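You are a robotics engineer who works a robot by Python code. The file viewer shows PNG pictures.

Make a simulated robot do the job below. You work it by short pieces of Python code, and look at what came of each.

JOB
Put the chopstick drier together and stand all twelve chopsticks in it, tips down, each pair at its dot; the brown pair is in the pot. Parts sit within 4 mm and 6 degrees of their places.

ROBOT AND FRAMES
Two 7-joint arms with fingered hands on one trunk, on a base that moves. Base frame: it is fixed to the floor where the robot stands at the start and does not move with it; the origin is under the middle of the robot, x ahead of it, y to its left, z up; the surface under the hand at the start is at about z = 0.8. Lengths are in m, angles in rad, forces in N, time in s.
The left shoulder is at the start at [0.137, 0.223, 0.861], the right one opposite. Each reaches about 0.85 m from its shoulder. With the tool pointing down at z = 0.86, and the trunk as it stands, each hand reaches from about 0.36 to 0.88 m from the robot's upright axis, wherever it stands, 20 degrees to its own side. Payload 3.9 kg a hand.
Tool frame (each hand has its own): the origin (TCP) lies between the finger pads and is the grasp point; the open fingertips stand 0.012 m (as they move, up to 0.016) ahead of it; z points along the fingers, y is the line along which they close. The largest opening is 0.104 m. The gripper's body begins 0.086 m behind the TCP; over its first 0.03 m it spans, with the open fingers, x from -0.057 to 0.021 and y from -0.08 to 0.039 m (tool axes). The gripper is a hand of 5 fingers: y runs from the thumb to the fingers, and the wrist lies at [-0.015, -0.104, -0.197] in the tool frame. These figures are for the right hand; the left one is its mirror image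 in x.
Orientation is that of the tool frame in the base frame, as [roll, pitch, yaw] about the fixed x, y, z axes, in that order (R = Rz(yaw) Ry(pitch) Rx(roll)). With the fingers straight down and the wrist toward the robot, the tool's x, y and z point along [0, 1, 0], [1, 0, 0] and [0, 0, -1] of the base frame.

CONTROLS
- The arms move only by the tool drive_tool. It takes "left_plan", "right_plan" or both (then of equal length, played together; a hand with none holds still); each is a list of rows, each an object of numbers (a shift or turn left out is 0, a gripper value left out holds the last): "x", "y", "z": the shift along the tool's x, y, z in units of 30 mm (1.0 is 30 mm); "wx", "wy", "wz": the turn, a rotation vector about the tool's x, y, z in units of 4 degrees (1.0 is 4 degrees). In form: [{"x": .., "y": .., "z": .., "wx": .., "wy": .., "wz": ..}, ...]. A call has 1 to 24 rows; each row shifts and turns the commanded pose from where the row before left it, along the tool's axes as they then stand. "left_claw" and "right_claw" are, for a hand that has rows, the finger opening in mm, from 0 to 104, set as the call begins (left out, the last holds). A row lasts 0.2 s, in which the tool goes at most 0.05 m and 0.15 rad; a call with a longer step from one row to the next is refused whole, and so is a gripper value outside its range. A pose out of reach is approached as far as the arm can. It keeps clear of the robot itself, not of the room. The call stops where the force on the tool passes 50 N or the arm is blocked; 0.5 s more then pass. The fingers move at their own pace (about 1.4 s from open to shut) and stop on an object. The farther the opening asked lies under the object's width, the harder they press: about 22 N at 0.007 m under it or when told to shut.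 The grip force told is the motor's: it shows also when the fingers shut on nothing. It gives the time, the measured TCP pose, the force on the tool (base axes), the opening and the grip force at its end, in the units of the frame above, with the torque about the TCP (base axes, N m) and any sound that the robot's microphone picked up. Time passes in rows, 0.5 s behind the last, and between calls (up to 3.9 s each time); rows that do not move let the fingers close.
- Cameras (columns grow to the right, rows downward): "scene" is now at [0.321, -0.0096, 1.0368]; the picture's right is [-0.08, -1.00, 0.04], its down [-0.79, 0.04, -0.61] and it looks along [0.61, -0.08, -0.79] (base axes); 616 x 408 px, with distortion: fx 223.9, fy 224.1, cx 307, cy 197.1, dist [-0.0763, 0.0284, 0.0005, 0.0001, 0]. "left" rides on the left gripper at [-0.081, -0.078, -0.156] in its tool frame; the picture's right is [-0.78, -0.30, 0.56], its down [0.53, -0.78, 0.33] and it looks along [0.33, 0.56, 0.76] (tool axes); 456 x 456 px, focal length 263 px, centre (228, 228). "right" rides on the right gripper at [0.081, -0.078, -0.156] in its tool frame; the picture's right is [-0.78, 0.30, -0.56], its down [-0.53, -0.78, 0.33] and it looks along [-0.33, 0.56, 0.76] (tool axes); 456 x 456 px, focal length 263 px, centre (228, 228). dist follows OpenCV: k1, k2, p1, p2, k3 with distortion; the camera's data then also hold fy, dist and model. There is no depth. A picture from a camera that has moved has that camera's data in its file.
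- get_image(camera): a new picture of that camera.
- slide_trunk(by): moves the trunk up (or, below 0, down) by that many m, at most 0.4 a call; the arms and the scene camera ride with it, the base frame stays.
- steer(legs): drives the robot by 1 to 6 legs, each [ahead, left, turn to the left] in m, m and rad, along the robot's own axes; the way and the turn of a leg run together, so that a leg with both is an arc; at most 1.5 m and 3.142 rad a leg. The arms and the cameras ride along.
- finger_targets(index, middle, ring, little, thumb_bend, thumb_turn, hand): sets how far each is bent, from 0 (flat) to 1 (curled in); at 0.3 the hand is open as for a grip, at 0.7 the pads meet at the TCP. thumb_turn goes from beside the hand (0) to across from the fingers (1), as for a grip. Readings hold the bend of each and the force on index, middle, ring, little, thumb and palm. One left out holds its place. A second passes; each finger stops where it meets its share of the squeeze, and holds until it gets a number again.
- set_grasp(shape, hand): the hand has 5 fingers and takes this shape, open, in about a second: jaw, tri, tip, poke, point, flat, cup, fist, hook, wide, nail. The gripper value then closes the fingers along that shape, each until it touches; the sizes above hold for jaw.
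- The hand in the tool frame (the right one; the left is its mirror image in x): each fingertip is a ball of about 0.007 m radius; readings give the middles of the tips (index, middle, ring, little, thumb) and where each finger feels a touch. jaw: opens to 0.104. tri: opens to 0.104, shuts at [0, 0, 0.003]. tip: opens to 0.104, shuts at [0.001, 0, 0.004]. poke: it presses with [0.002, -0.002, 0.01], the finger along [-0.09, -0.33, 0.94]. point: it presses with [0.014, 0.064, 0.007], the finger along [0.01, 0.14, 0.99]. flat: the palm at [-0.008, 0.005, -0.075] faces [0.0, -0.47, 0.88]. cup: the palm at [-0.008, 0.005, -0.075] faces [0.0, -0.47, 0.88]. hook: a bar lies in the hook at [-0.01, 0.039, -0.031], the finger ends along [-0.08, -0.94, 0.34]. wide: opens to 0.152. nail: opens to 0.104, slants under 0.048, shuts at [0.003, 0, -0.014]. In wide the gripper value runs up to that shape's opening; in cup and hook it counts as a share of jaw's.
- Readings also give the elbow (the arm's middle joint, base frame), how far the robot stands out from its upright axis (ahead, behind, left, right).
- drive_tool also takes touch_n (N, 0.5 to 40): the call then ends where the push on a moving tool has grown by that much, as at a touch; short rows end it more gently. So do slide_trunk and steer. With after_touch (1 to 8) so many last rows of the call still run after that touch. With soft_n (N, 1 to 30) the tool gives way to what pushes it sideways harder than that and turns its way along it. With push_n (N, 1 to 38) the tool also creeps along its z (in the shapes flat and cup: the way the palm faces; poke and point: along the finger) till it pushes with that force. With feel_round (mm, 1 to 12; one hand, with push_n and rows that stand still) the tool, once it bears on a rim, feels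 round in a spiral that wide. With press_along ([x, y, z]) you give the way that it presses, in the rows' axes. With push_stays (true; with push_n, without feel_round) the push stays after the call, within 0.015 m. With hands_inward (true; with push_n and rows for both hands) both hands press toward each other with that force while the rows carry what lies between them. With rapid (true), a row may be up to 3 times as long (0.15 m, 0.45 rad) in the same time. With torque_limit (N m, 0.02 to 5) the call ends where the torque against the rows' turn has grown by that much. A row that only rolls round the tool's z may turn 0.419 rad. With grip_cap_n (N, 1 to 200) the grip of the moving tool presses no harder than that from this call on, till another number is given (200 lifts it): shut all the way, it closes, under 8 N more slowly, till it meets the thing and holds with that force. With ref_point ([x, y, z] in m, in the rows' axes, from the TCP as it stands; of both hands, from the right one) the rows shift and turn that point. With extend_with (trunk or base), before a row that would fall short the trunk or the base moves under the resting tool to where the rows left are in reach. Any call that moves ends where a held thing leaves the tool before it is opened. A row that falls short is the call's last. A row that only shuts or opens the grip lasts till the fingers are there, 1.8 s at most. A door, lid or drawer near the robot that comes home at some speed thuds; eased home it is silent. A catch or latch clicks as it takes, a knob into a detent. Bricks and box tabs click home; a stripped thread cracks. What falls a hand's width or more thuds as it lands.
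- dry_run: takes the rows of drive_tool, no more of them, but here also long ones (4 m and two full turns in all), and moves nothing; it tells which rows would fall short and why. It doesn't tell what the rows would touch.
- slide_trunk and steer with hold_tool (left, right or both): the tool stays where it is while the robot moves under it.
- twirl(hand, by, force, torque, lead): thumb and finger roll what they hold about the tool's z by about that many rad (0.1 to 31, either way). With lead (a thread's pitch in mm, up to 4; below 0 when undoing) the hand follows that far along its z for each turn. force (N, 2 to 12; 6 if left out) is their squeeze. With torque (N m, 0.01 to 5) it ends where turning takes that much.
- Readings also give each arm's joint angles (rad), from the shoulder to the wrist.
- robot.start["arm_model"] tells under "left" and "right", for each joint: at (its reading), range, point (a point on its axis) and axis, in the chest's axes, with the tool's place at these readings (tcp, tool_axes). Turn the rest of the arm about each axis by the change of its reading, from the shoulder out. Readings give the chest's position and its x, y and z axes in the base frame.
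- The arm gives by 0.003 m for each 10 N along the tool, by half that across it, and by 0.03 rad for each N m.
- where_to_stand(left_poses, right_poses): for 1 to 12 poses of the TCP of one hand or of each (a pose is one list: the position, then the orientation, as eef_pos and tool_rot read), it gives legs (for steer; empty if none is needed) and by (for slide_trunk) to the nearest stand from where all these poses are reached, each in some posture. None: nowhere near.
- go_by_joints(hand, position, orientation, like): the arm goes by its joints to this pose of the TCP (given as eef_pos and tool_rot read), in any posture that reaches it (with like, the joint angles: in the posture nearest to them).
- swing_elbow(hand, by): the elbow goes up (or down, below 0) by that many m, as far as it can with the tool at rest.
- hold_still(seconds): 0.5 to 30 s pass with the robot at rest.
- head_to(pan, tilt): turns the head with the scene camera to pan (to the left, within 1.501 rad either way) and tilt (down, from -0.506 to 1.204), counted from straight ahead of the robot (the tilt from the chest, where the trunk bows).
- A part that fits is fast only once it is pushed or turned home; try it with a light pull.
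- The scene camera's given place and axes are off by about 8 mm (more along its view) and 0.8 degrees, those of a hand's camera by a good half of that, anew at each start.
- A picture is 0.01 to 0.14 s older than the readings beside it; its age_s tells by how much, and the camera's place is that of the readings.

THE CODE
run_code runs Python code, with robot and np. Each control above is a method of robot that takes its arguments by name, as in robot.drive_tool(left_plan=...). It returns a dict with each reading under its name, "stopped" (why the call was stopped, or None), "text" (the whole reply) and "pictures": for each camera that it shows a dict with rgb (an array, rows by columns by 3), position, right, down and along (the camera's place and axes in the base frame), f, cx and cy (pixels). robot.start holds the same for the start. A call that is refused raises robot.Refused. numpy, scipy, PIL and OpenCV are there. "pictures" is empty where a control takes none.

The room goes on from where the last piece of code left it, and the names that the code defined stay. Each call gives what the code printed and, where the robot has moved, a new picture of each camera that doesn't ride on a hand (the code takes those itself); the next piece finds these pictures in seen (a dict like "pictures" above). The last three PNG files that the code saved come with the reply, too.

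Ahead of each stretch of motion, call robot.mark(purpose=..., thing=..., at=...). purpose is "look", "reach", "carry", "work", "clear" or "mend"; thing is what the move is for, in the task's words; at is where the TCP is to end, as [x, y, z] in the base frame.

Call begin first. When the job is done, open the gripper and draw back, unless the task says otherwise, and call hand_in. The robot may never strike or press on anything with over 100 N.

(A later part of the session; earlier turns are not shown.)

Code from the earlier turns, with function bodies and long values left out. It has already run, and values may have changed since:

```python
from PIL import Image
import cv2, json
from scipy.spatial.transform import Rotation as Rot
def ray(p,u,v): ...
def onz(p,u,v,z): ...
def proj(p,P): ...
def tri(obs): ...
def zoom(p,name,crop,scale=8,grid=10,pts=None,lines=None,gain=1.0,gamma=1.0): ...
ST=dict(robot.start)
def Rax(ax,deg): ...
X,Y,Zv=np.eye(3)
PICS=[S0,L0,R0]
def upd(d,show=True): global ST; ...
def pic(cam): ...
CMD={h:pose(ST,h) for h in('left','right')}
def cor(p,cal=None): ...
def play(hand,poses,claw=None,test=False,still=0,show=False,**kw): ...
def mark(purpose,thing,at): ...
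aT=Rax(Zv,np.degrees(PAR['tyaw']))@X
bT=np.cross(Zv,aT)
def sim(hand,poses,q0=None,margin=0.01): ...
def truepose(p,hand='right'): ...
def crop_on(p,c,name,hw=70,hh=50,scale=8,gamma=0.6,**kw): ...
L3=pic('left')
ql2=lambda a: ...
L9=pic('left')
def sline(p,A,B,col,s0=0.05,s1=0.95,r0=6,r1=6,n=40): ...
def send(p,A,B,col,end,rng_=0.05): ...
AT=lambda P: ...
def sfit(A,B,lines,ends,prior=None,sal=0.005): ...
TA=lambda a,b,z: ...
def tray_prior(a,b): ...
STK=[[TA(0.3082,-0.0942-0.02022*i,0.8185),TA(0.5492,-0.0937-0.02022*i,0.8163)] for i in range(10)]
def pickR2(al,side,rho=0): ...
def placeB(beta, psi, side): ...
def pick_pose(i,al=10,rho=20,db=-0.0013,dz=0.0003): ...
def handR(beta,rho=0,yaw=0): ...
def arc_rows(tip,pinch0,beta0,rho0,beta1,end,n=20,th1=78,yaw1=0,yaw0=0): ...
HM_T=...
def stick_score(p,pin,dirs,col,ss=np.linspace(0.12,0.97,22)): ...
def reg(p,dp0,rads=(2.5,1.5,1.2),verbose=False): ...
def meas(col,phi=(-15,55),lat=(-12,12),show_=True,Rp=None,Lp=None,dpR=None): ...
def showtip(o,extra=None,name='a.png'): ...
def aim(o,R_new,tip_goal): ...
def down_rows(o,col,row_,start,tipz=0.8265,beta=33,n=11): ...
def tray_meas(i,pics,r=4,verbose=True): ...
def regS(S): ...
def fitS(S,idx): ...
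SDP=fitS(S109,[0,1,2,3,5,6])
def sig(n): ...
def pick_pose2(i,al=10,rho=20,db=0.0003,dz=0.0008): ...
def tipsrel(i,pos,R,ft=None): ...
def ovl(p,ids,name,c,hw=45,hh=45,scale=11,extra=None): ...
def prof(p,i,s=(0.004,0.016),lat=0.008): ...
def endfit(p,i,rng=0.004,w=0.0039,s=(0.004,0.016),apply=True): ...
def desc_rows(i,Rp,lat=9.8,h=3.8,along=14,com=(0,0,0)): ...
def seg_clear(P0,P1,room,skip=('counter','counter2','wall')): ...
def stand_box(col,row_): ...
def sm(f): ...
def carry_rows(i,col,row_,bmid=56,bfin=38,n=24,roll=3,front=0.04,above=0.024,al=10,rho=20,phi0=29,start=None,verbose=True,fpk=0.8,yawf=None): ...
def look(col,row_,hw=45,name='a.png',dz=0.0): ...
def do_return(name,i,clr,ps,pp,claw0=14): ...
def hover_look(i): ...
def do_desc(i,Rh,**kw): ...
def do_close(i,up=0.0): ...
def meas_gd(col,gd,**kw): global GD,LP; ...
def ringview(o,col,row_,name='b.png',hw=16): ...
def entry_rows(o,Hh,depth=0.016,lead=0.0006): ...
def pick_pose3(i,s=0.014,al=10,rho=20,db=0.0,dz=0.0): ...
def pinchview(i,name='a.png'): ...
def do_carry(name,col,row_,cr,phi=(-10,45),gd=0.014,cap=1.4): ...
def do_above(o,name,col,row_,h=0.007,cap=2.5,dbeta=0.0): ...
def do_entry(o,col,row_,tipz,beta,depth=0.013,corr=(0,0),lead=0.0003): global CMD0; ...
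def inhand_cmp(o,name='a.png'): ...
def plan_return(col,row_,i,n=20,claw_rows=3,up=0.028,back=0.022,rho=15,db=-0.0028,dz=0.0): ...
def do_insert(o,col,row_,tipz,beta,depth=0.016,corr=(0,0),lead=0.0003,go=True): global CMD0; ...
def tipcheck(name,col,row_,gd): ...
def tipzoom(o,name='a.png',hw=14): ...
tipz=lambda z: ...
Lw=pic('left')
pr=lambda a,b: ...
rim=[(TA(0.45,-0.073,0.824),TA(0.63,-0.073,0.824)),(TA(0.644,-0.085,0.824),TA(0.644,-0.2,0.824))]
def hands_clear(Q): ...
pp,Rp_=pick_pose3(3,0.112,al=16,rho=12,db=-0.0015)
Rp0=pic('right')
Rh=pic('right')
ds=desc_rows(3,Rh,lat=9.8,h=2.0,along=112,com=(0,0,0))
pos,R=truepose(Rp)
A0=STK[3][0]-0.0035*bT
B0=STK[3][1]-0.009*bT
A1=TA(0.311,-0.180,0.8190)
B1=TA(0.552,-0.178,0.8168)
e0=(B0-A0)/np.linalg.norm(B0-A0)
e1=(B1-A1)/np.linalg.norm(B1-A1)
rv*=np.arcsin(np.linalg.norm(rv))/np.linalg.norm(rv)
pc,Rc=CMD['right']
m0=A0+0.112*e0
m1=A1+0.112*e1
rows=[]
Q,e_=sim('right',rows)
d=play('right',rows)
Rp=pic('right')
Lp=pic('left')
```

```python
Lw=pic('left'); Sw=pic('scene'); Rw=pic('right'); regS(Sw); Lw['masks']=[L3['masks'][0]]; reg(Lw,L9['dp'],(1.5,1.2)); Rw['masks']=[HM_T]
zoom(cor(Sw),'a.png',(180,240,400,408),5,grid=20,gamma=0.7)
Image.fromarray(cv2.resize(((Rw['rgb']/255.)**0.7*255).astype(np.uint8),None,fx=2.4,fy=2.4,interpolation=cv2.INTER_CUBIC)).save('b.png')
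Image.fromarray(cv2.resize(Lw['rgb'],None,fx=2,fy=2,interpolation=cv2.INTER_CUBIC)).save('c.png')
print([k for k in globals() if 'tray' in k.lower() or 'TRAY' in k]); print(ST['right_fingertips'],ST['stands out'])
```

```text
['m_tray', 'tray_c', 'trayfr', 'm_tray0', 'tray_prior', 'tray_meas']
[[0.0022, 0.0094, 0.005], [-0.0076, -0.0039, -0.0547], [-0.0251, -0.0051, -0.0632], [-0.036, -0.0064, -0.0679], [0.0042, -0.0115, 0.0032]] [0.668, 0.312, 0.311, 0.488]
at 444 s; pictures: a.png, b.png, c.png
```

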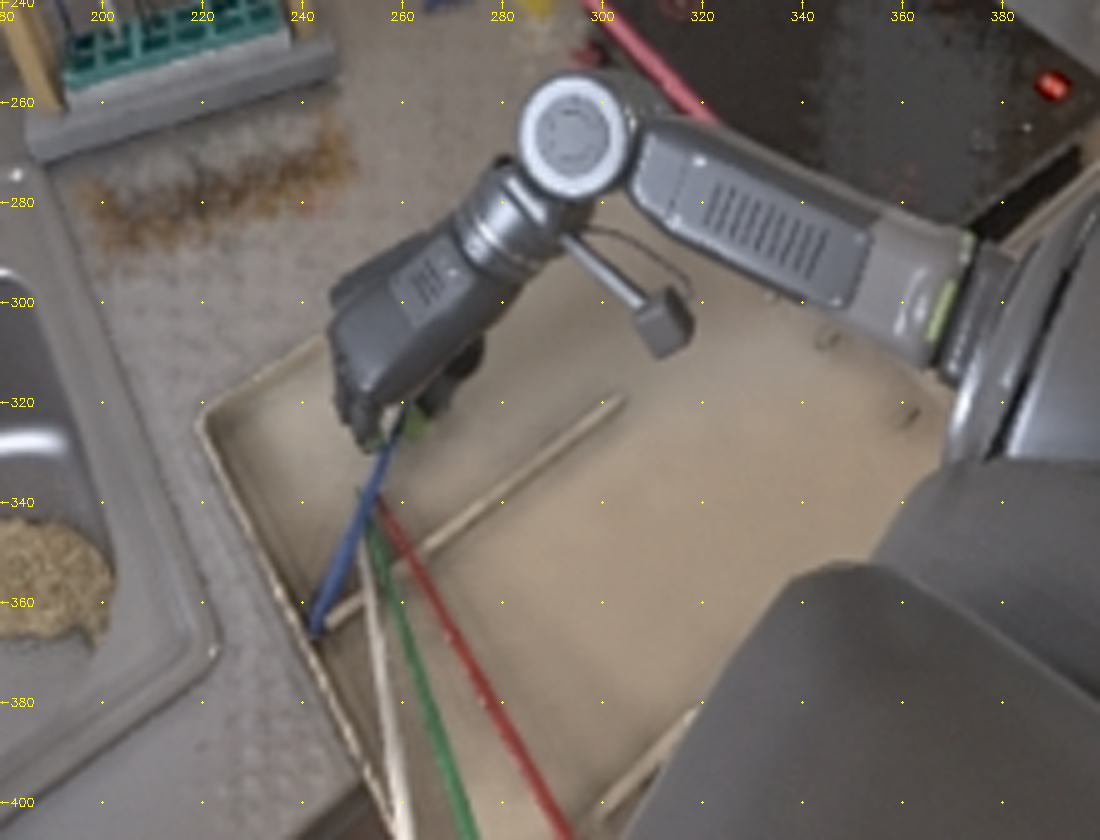

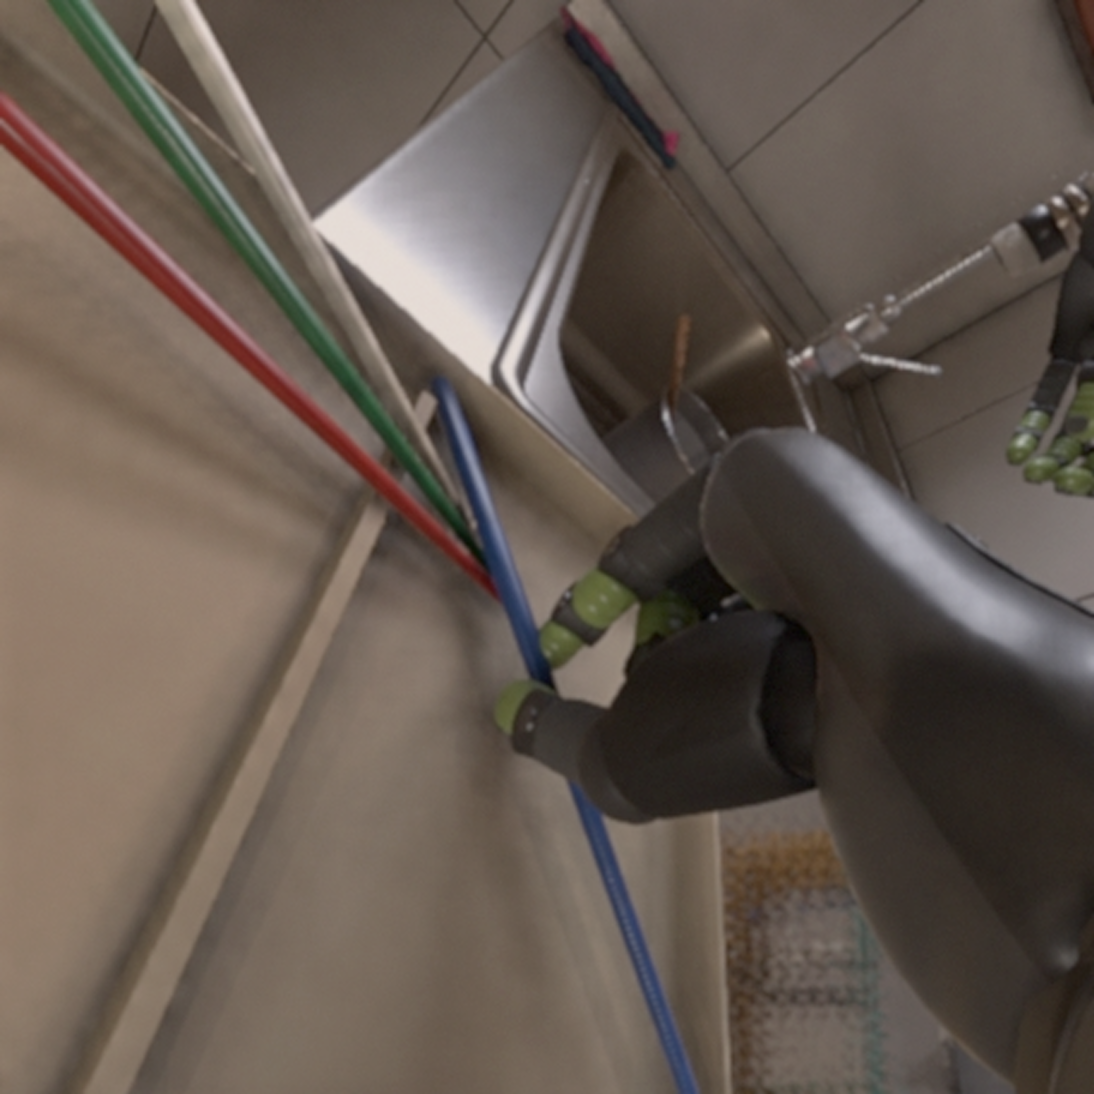

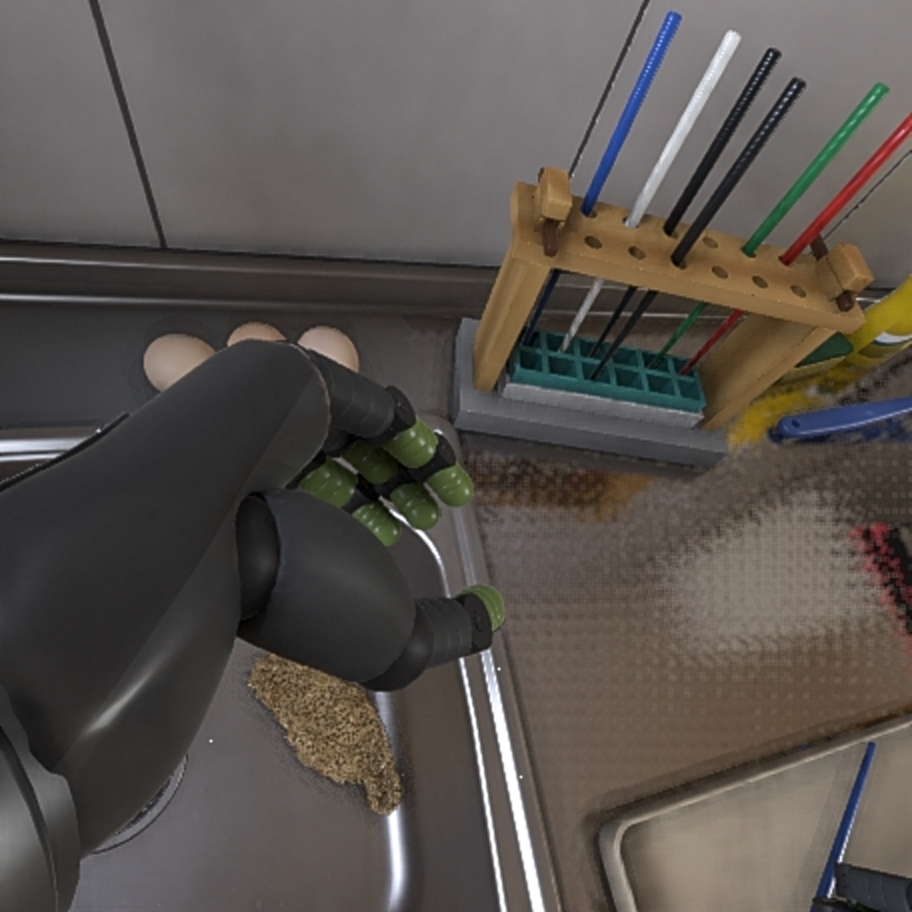

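```python
qL,qS,qR=cor(Lw),cor(Sw),cor(Rw)
f=lambda q,u,v,z: AT(onz(q,u,v,z))[:2].round(4)
print('L far rim',f(qL,320,409,0.824),f(qL,380,388,0.824),f(qL,450,362.5,0.824),' left rim',f(qL,308.5,425,0.824),f(qL,315,454,0.824))
print('S far rim',f(qS,222,321,0.824),f(qS,243,308,0.824),' left rim',f(qS,221,328,0.824),f(qS,240,364,0.824),f(qS,257,402,0.824))
print('S far rest',f(qS,245,364.5,0.815),f(qS,304,319.5,0.815),' near rest',f(qS,301,400,0.815),f(qS,319,381.5,0.815))
print('S counter edge',f(qS,250,397,0.799),f(qS,238,407,0.799))
print('R far rest',f(qR,179,165,0.815),f(qR,155,215,0.815),f(qR,45,450,0.815),' left rim',f(qR,132,93,0.824),f(qR,205,163,0.824),f(qR,262,213,0.824),' far rim',f(qR,299,345,0.824),f(qR,302,450,0.824))
print('R counter edge',f(qR,132,90,0.799),f(qR,225,12,0.799))
S0=PICS[[k for k,p in enumerate(PICS) if p['cam']=='scene' and abs(p['st']['time']-424.4)<0.05][0]]; q0=cor(S0)
print('before: far rest',f(q0,219,324.5,0.815),f(q0,276.5,292,0.815),' near rest',f(q0,240,372,0.815),f(q0,299,329.5,0.815),'left rim',f(q0,201.5,294,0.824),f(q0,241,389,0.824),'near rim',f(q0,247,394.5,0.824),f(q0,299,352,0.824),'far rim',f(q0,204,289.5,0.824),f(q0,268,257,0.824))
A,r=tri([(qR,183.5,158),(qS,242.5,366.5)]); B=onz(qL,435.5,370.5,0.825); pos,R=truepose(Rw); ft=np.array(ST['right_fingertips']); pin=pos+R@((ft[0]+ft[4])/2); print('blue A',AT(A),r,'pinch',AT(pin),'tip',AT(B))
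```

```text
L far rim [ 0.4986 -0.1045] [ 0.5014 -0.1913] [ 0.5064 -0.316 ]  left rim [ 0.4882 -0.0857] [ 0.4638 -0.0843]
S far rim [ 0.499  -0.0955] [ 0.5009 -0.1644]  left rim [ 0.4803 -0.0857] [ 0.3605 -0.0931] [ 0.2646 -0.0936]
S far rest [ 0.3556 -0.1034] [ 0.3613 -0.3002]  near rest [ 0.2085 -0.1788] [ 0.211  -0.2359]
S counter edge [ 0.2906 -0.0844] [ 0.2904 -0.0535]
R far rest [ 0.3547 -0.1056] [ 0.3563 -0.1643] [ 0.3604 -0.283 ]  left rim [ 0.2971 -0.0891] [ 0.3709 -0.0912] [ 0.4461 -0.0872]  far rim [ 0.5038 -0.1933] [ 0.5041 -0.2582]
R counter edge [ 0.2904 -0.0458] [0.2893 0.4543]
before: far rest [ 0.5018 -0.0837] [ 0.496  -0.2816]  near rest [ 0.3494 -0.0852] [ 0.3478 -0.2703] left rim [ 0.6308 -0.0708] [ 0.3113 -0.073 ] near rim [ 0.293  -0.0802] [ 0.2949 -0.233 ] far rim [ 0.6434 -0.0829] [ 0.6437 -0.3315]
blue A [ 0.3547 -0.0961  0.8163] [array([-0.2, -0.1]), array([-0. , -0.1])] pinch [ 0.4199 -0.1802  0.8181] tip [ 0.5026 -0.2844  0.825 ]
at 444 s; pictures: none, as the robot has not moved
```

```python
pc,Rc=CMD['right']; mid=(ft[0]+ft[4])/2; pinc=pc+Rc@mid; eS=(B-A)/np.linalg.norm(B-A)
yaw_now=np.degrees(np.arctan2(-Rc[:,1]@aT,Rc[:,1]@bT)); yawS=np.degrees(np.arctan2(eS@bT,eS@aT)); dy=yawS-yaw_now; print(yaw_now,yawS,dy)
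rows=[]
for f,hh,al_ in((0.06,0.0005,0),(0.19,0.001,0.0005),(0.34,0.0015,0.001),(0.49,0.002,0.0015),(0.64,0.002,0.002),(0.79,0.002,0.0025),(0.92,0.0025,0.003),(1,0.004,0.004),(1,0.009,0.006),(1,0.014,0.007),(1,0.016,0.007)):
    R_=Rax(Zv,dy*f)@Rc; rows.append((pinc+hh*Zv+al_*eS-R_@mid,R_))
Q,e_=sim('right',rows); print(e_.max(),Q[-1].round(2),hands_clear(Q)); t=play('right',rows,test=True)
if 'every row' in t:
    mark('mend','blue chopstick',rows[-1][0]); d=play('right',rows,grip_cap_n=8); print(d.get('right_touch'),ST['right_fingertips'][0],ST['right_fingertips'][4])
    Lw2=pic('left'); Sw2=pic('scene'); Rw2=pic('right'); regS(Sw2); Lw2['dp']=Lw['dp'].copy()
    zoom(cor(Sw2),'a.png',(180,260,360,408),6,grid=20,gamma=0.7)
    zoom(cor(Rw2),'b.png',(0,0,456,456),2.4,grid=20,gamma=0.7); zoom(cor(Lw2),'c.png',(280,330,456,456),4,grid=20,gamma=0.8)
```

```text
0.06932906487464825 -51.855822198978395 -51.925151263853046
1.2309389077641888e-15 [-0.32  0.24  0.14  2.12  0.49 -0.99 -0.45] (0.22, 'hand4', 'hand0', 0)
11 rows: every row is in reach
t 446.4 stopped None pos [ 0.4486 -0.1251  0.838 ] err [-0.0008 -0.001   0.0003] rot err [-0.003  0.002  0.005] F [0.2, 1.1, 0.3] T [-0.01, 0.01, -0.01] open 0.0021 grip 8.1
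   q [-0.319, 0.222, 0.161, 2.122, 0.504, -0.997, -0.483] elbow [0.0645, -0.3325, 0.9569] ff [7.1, 0.0, 0.1, 0.0, 7.1, 0.1]
   >> right joints allow a turn about the tool's z of: [0.349, -4.538]
[[0.0018, 0.003, 0.0037], None, None, None, [-0.0019, -0.0045, 0.0031]] [0.0015, 0.0058, 0.004] [-0.0029, -0.0094, 0.0019]
at 446 s; pictures: scene, a.png, b.png, c.png
```

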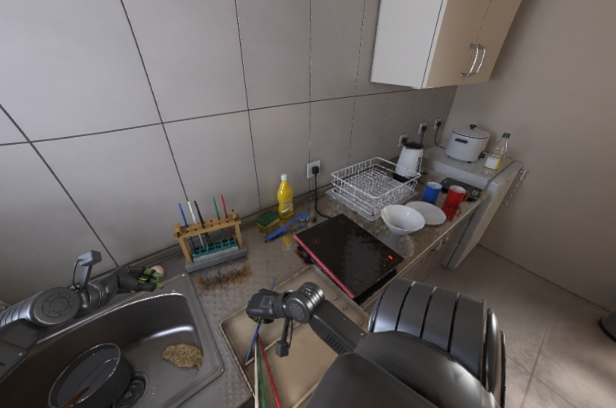

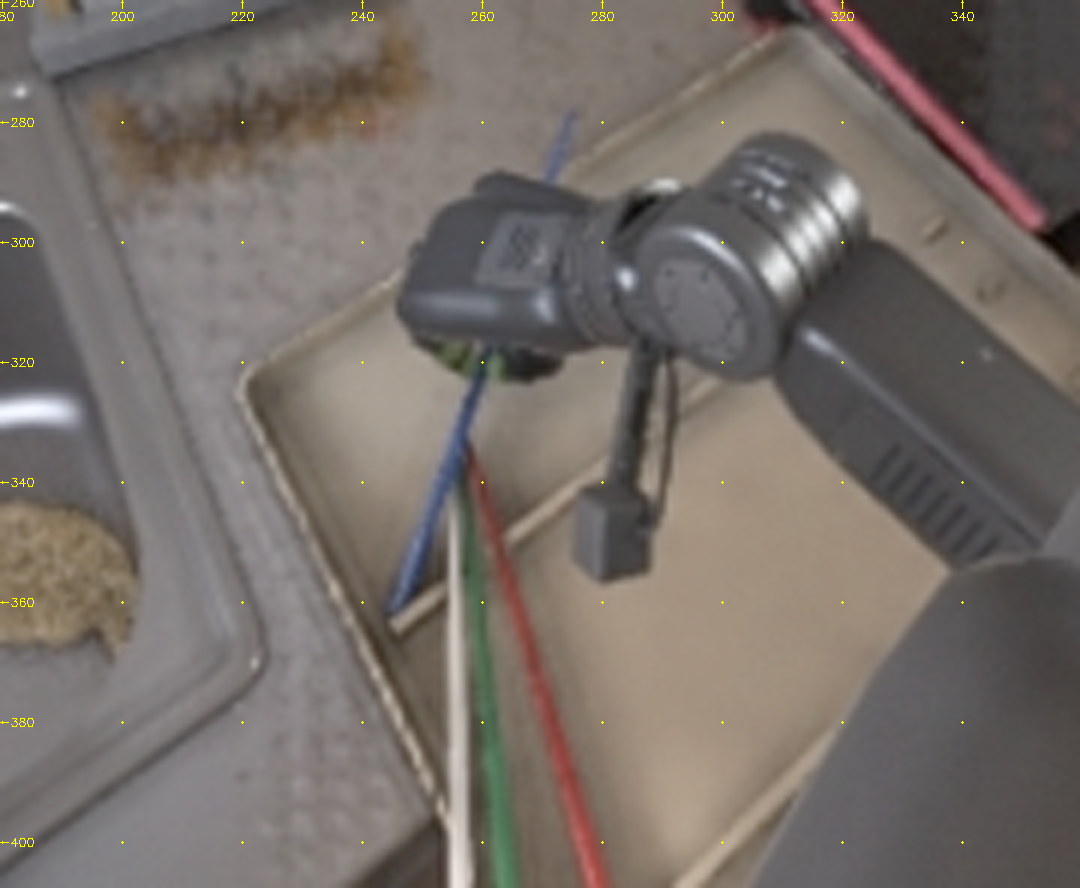

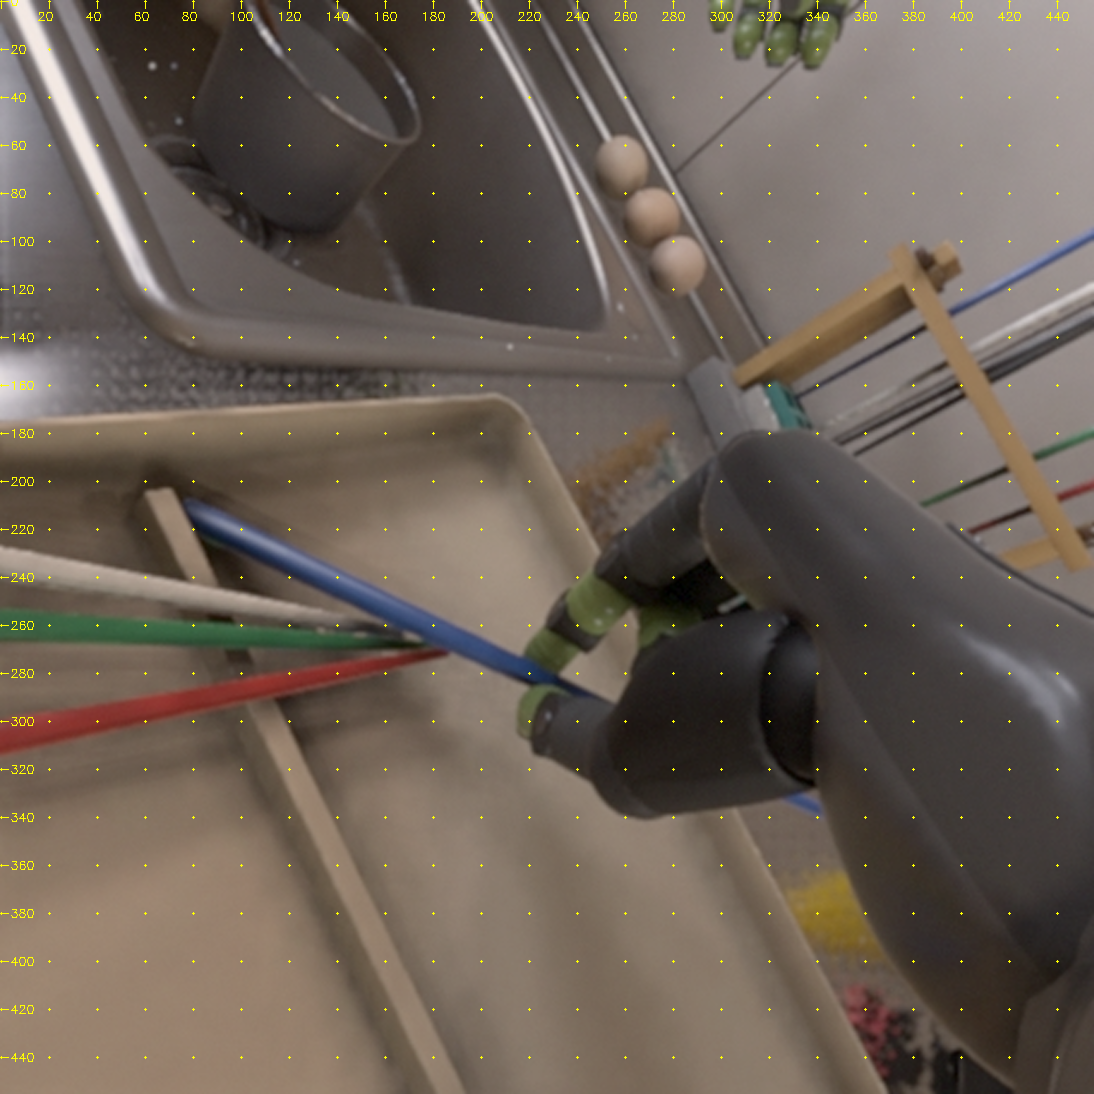

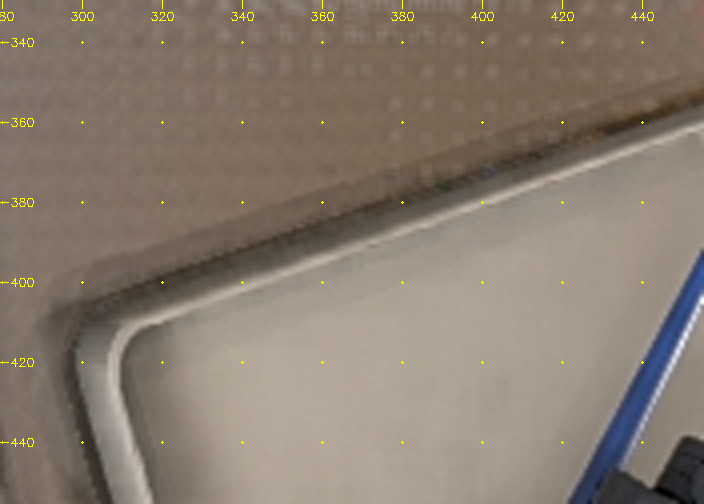

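```python
qR,qS=cor(Rw2),cor(Sw2)
B,r=tri([(qS,275.3,278),(cor(Lw2),480,345)]) if False else (None,None)
A,r=tri([(qR,77,210.5),(qS,245.3,361.5)]); pos,R=truepose(Rw2); ft=np.array(ST['right_fingertips']); mid=(ft[0]+ft[4])/2; pin=pos+R@mid
A2=onz(qR,77,210.5,0.809); e=(pin-A2)/np.linalg.norm(pin-A2); B=A2+0.241*e
print('A',AT(A),r,AT(A2),'pin',AT(pin),'s',np.linalg.norm(pin-A2),'B',AT(B),proj(qS,B),'yaw',np.degrees(np.arctan2(e@bT,e@aT)),'pitch',np.degrees(np.arcsin(e[2])))
f=lambda q,u,v,z: AT(onz(q,u,v,z))[:2].round(4)
print('white',f(qR,0,233,0.818),f(qR,88,248,0.817),f(qR,170,264.5,0.8163))
print('green',f(qR,0,259.5,0.818),f(qR,98,264,0.817),f(qR,176,268.5,0.8163))
print('red',f(qR,0,305,0.818),f(qR,105,286.5,0.817),f(qR,186,271.5,0.8163))
print('rest',f(qR,65,204,0.815),f(qR,187,454,0.815),'far rim',f(qR,225,186,0.824),f(qR,365,450,0.824),'left rim',f(qR,5,175,0.824),f(qR,195,165,0.824))
print('S far rim',f(qS,222,321,0.824),f(qS,305,268,0.824),'right rim',f(qS,318,268,0.824),f(qS,355,302,0.824))
```

```text
A [ 0.3622 -0.1068  0.813 ] [array([ 0.4, -0.1]), array([0. , 0.1])] [ 0.3641 -0.1051  0.809 ] pin [ 0.4268 -0.1885  0.8357] s 0.10769080216133917 B [ 0.5044 -0.2917  0.8688] [[276.2167 278.5124]] yaw -53.046257870446915 pitch 14.364055324498306
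white [ 0.3229 -0.1145] [ 0.357  -0.1315] [ 0.4043 -0.1577]
green [ 0.3193 -0.1267] [ 0.3584 -0.1419] [ 0.4076 -0.1619]
red [ 0.3137 -0.1458] [ 0.3569 -0.155 ] [ 0.4148 -0.1669]
rest [ 0.3562 -0.1027] [ 0.3617 -0.2544] far rim [ 0.5013 -0.1078] [ 0.5113 -0.3876] left rim [ 0.3316 -0.0883] [ 0.4721 -0.0837]
S far rim [ 0.4992 -0.0953] [ 0.5125 -0.4162] right rim [ 0.4835 -0.4549] [ 0.3044 -0.463 ]
at 446 s; pictures: none, as the robot has not moved
```

```python
mark('look','chopsticks on the tray',CMD['right'][0])
print(ST['head pan, tilt'])
d=robot.head_to(pan=-0.85,tilt=1.0); upd(d,False); print(d['stopped'],ST['head pan, tilt'])
S2=pic('scene'); regS(S2)
Image.fromarray(cv2.resize(((S2['rgb']/255.)**0.8*255).astype(np.uint8),None,fx=2,fy=2,interpolation=cv2.INTER_CUBIC)).save('a.png')
crop_on(S2,TA(0.3,-0.13,0.82),'b.png',hw=70,hh=85,scale=6,gamma=0.7,grid=20)
print(SDP)
```

```text
[-0.92, 0.578]
None [-0.848, 0.998]
[ 0.0001 -0.0007  0.0007 -0.002  -0.0009  0.0017]
at 448 s; pictures: scene, a.png, b.png
```

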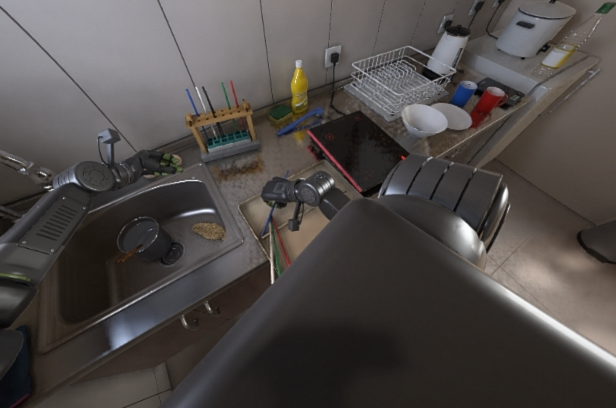

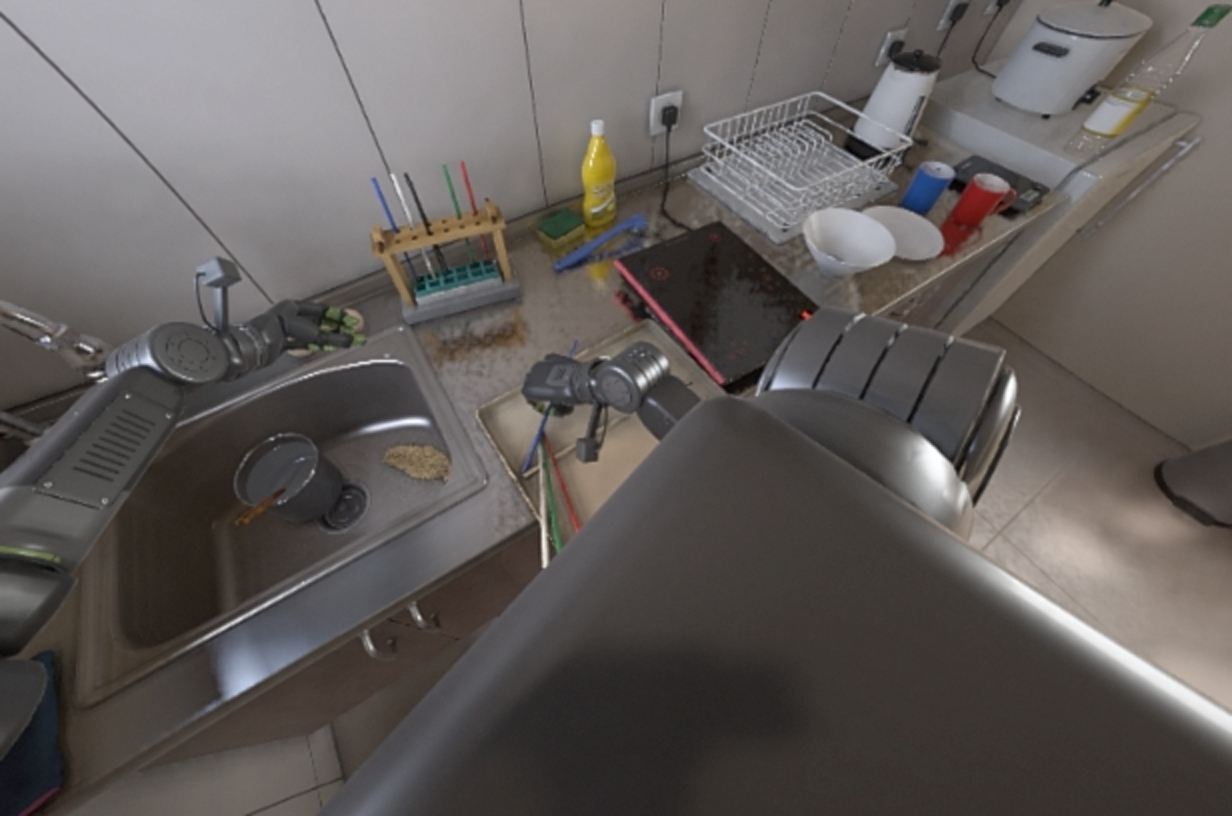

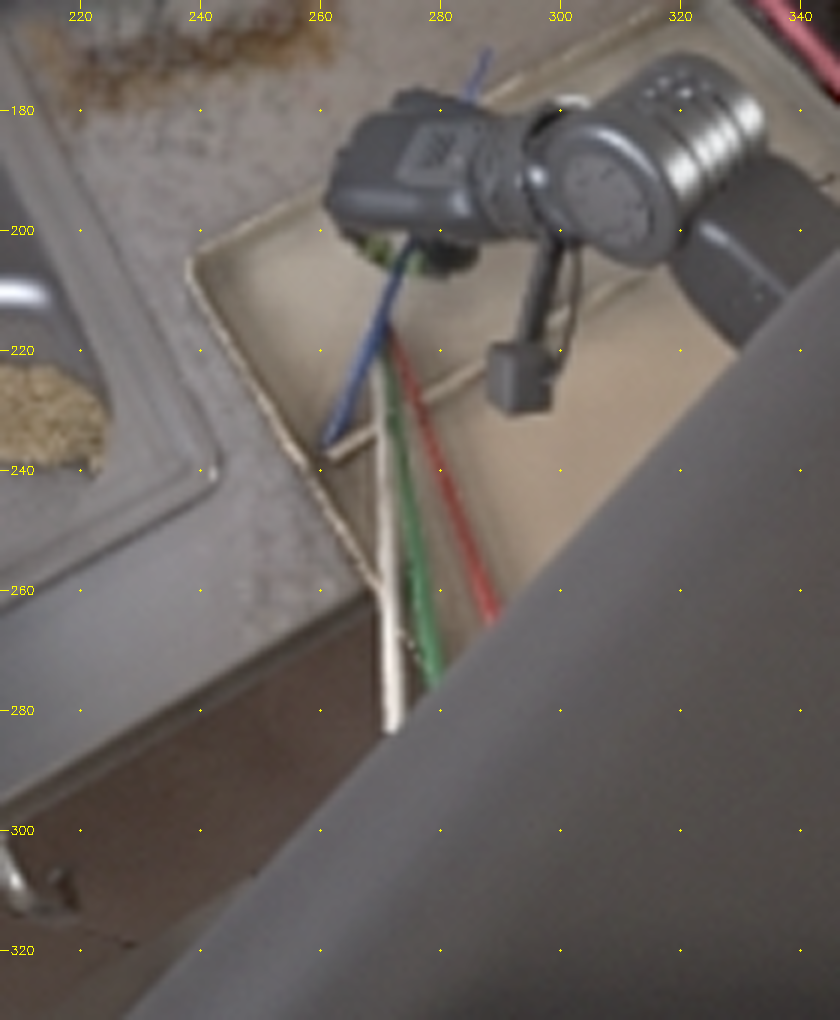

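```python
Rw3=pic('right'); Rw3['masks']=[HM_T]; qR=cor(Rw3); q2=cor(S2)
def line3(obs):
    N=[];C=[]
    for q,(a,b) in obs:
        o1,d1=ray(q,*a); o2,d2=ray(q,*b); n=np.cross(d1,d2); n/=np.linalg.norm(n); N.append(n); C.append(n@o1)
    e=np.cross(N[0],N[1]); ang=np.degrees(np.arcsin(np.linalg.norm(e))); e/=np.linalg.norm(e); e*=np.sign(e@aT)
    P=np.linalg.solve(np.array([N[0],N[1],e]),[C[0],C[1],e@TA(0.35,-0.13,0.82)]); return P,e,ang
def online(P,e,q,u,v):
    o1,d1=ray(q,u,v); M=np.array([[1,-e@d1],[e@d1,-1]]); t=np.linalg.solve(M,[(o1-P)@e,(o1-P)@d1]); return P+t[0]*e
L3d={}
for nm,ob,tipuv in(('white',[(qR,((0,233),(140,258.5))),(q2,((269.8,225),(272,282)))],(170,264.5)),('green',[(qR,((0,259.5),(150,266.5))),(q2,((271.5,226),(278.8,274)))],(176,268.5)),('red',[(qR,((0,305),(170,274.3))),(q2,((272.5,219),(288.5,264)))],(186,271.5))):
    P,e,ang=line3(ob); T=online(P,e,qR,*tipuv); L3d[nm]=(P,e,T); print(nm,'angle',round(ang),'tip',AT(T),'thick',AT(T-0.241*e),'yaw',np.degrees(np.arctan2(e@bT,e@aT)).round(1),'pitch',np.degrees(np.arcsin(e[2])).round(1))
P,e,T=L3d['white']; A=online(P,e,q2,272,283.7); X_=online(P,e,q2,271,262); print('white end',AT(A),'len',np.linalg.norm(T-A),'rim at s',np.linalg.norm(X_-A),AT(X_))
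print('rim',AT(onz(q2,256,238,0.824)),AT(onz(q2,269,259,0.824)),AT(onz(q2,276,269.5,0.824)))
zoom(qR,'a.png',(0,190,240,330),5,grid=20,gamma=0.7); zoom(qR,'b.png',(120,235,220,295),11,grid=10,gamma=0.7);
```

```text
white angle 18 tip [ 0.4027 -0.1574  0.8181] thick [ 0.1859 -0.0557  0.8455] yaw -25.2 pitch -6.5
green angle 17 tip [ 0.4068 -0.1614  0.8171] thick [ 0.1813 -0.0788  0.8363] yaw -20.1 pitch -4.6
red angle 14 tip [ 0.4111 -0.1667  0.8199] thick [ 0.1751 -0.1199  0.8338] yaw -11.2 pitch -3.3
white end [ 0.2108 -0.0673  0.8423] len 0.21335752497573268 rim at s 0.06149191132707364 [ 0.2661 -0.0933  0.8354]
rim [ 0.36   -0.0893  0.824 ] [ 0.2811 -0.0925  0.824 ] [ 0.2437 -0.095   0.824 ]
at 448 s; pictures: a.png, b.png
```

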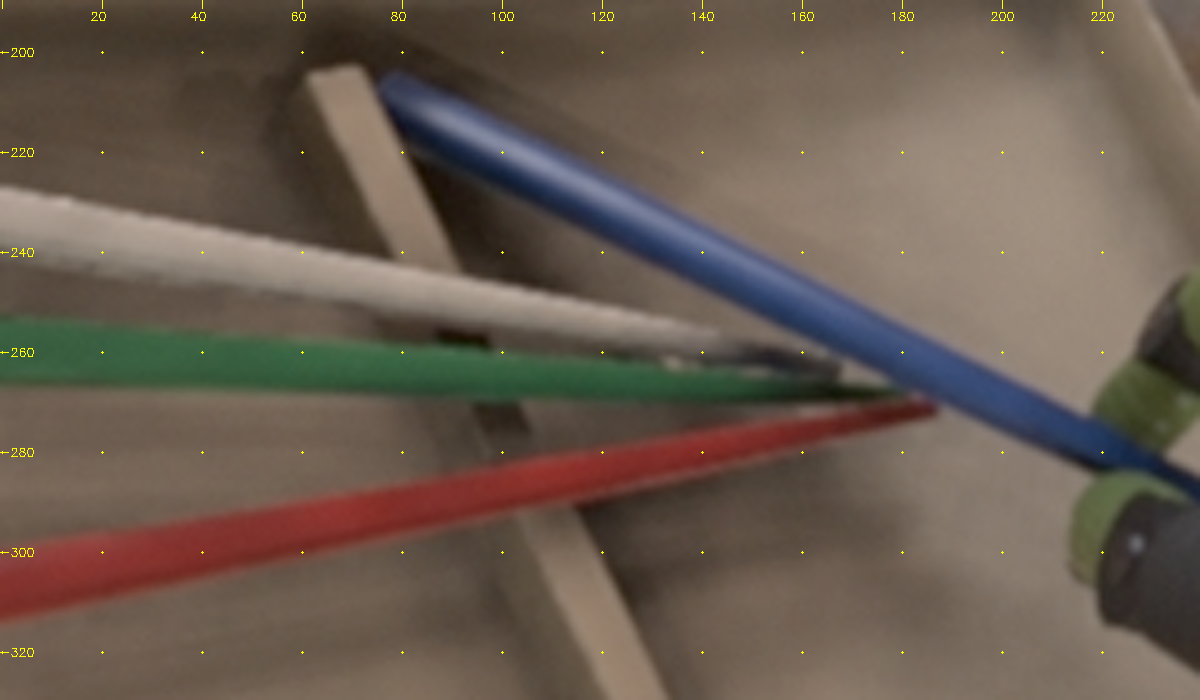

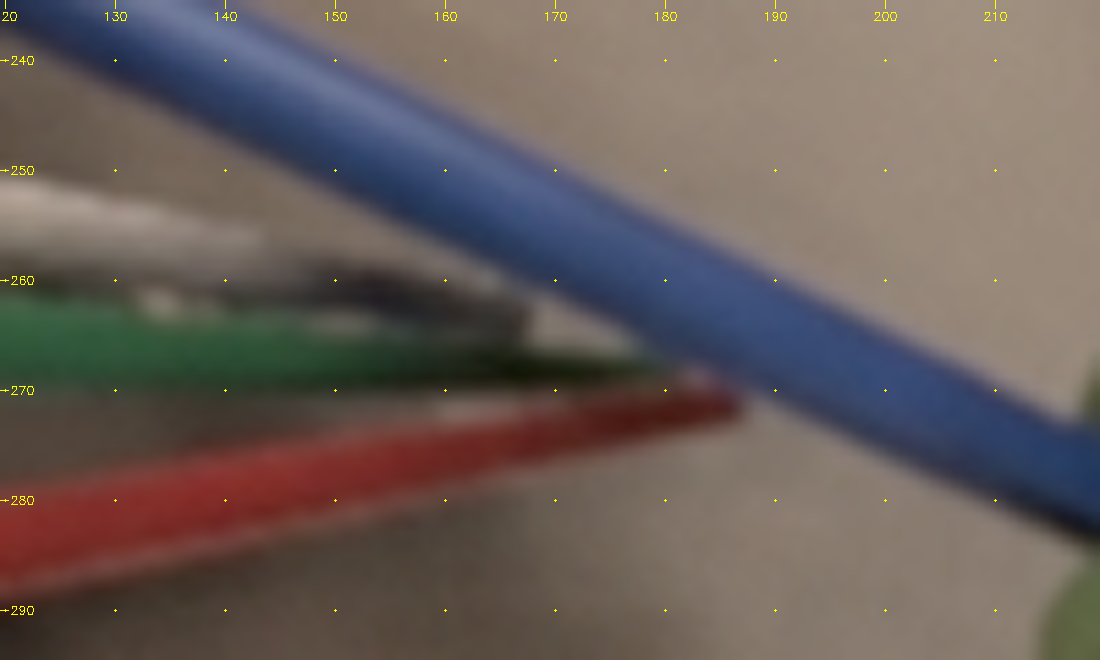

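```python
pc,Rc=CMD['right']; pos,R=truepose(Rw3); pin=pos+R@mid; off=(pc+Rc@mid)-pin; print(off,AT(pin))
y0=-53.0; rows=[]; Rend=handR(8,7,-10); R0y=Rax(Zv,-y0)@Rc; rvr=Rot.from_matrix(handR(8,7,0)@R0y.T).as_rotvec(); print(np.degrees(rvr))
plan_=[(0.366,-0.106,-53,0.841),(0.374,-0.106,-53,0.846),(0.390,-0.107,-52,0.847),(0.409,-0.109,-48,0.847),(0.427,-0.113,-41,0.847),(0.440,-0.119,-33,0.847),(0.447,-0.126,-25,0.845),(0.450,-0.132,-17,0.840),(0.450,-0.135,-11,0.833),(0.449,-0.135,-10,0.826),(0.448,-0.135,-10,0.822),(0.448,-0.135,-10,0.8207)]
for k,(a_,b_,yw,z) in enumerate(plan_):
    hd=np.sqrt(0.1077**2-max(z-0.809,0.015)**2); P=TA(a_+hd*np.cos(np.radians(yw)),b_+hd*np.sin(np.radians(yw)),z)
    R_=Rax(Zv,yw)@Rot.from_rotvec(sm(k/9)*rvr).as_matrix()@R0y; rows.append((P+off-R_@mid,R_)); print(AT(P))
Q,e_=sim('right',rows); print(e_.max(),Q[-1].round(2),hands_clear(Q)); t=play('right',rows,test=True)
if 'every row' in t:
    mark('mend','blue chopstick',rows[-1][0]); d=play('right',rows); print(d.get('right_touch'),ST['right_fingertips'][0],ST['right_fingertips'][4])
    Lw2=pic('left'); S3=pic('scene'); Rw4=pic('right'); regS(S3); Lw2['masks']=[L3['masks'][0]]; reg(Lw2,L9['dp'],(1.5,1.2))
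    crop_on(S3,TA(0.42,-0.13,0.82),'a.png',hw=70,hh=85,scale=6,gamma=0.7,grid=20)
    zoom(cor(Rw4),'b.png',(0,60,400,456),2.5,grid=20,gamma=0.7); zoom(cor(Lw2),'c.png',(240,220,456,456),4,grid=20,gamma=0.8)
```

```text
[ 0.0004 -0.0003 -0.0009] [ 0.4265 -0.1884  0.8355]
[-4.5121 -0.9324 -1.1816]
[ 0.4279 -0.1881  0.841 ]
[ 0.4349 -0.1868  0.846 ]
[ 0.452  -0.1864  0.847 ]
[ 0.4764 -0.1839  0.847 ]
[ 0.5031 -0.1791  0.847 ]
[ 0.5245 -0.1739  0.847 ]
[ 0.539  -0.1689  0.845 ]
[ 0.5486 -0.1622  0.84  ]
[ 0.5531 -0.155   0.833 ]
[ 0.5537 -0.1535  0.826 ]
[ 0.553  -0.1535  0.822 ]
[ 0.553  -0.1535  0.8207]
5.01123810526627e-16 [ 0.33  0.48 -0.13  1.37  1.14 -1.22 -1.22] (0.122, 'hand4', 'hand0', 8)
12 rows: every row is in reach
t 450.3 stopped None pos [ 0.5684 -0.0709  0.8239] err [-0.0002  0.0008  0.0011] rot err [0.001 0.003 0.006] F [1.1, 0.1, 1.1] T [0.03, 0.02, -0.02] open 0.0024 grip 8.0
   q [0.326, 0.483, -0.124, 1.388, 1.147, -1.227, -1.218] elbow [0.2759, -0.3179, 0.996] ff [7.3, 0.1, 0.0, 0.1, 7.1, 0.0]
   >> right joints allow a turn about the tool's z of: [1.571, -2.269]
[[0.0021, 0.0033, 0.0032], None, None, None, [-0.0007, -0.0046, 0.0039]] [0.0018, 0.0083, 0.004] [0.0011, -0.0081, 0.0025]
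at 451 s; pictures: scene, a.png, b.png, c.png
```

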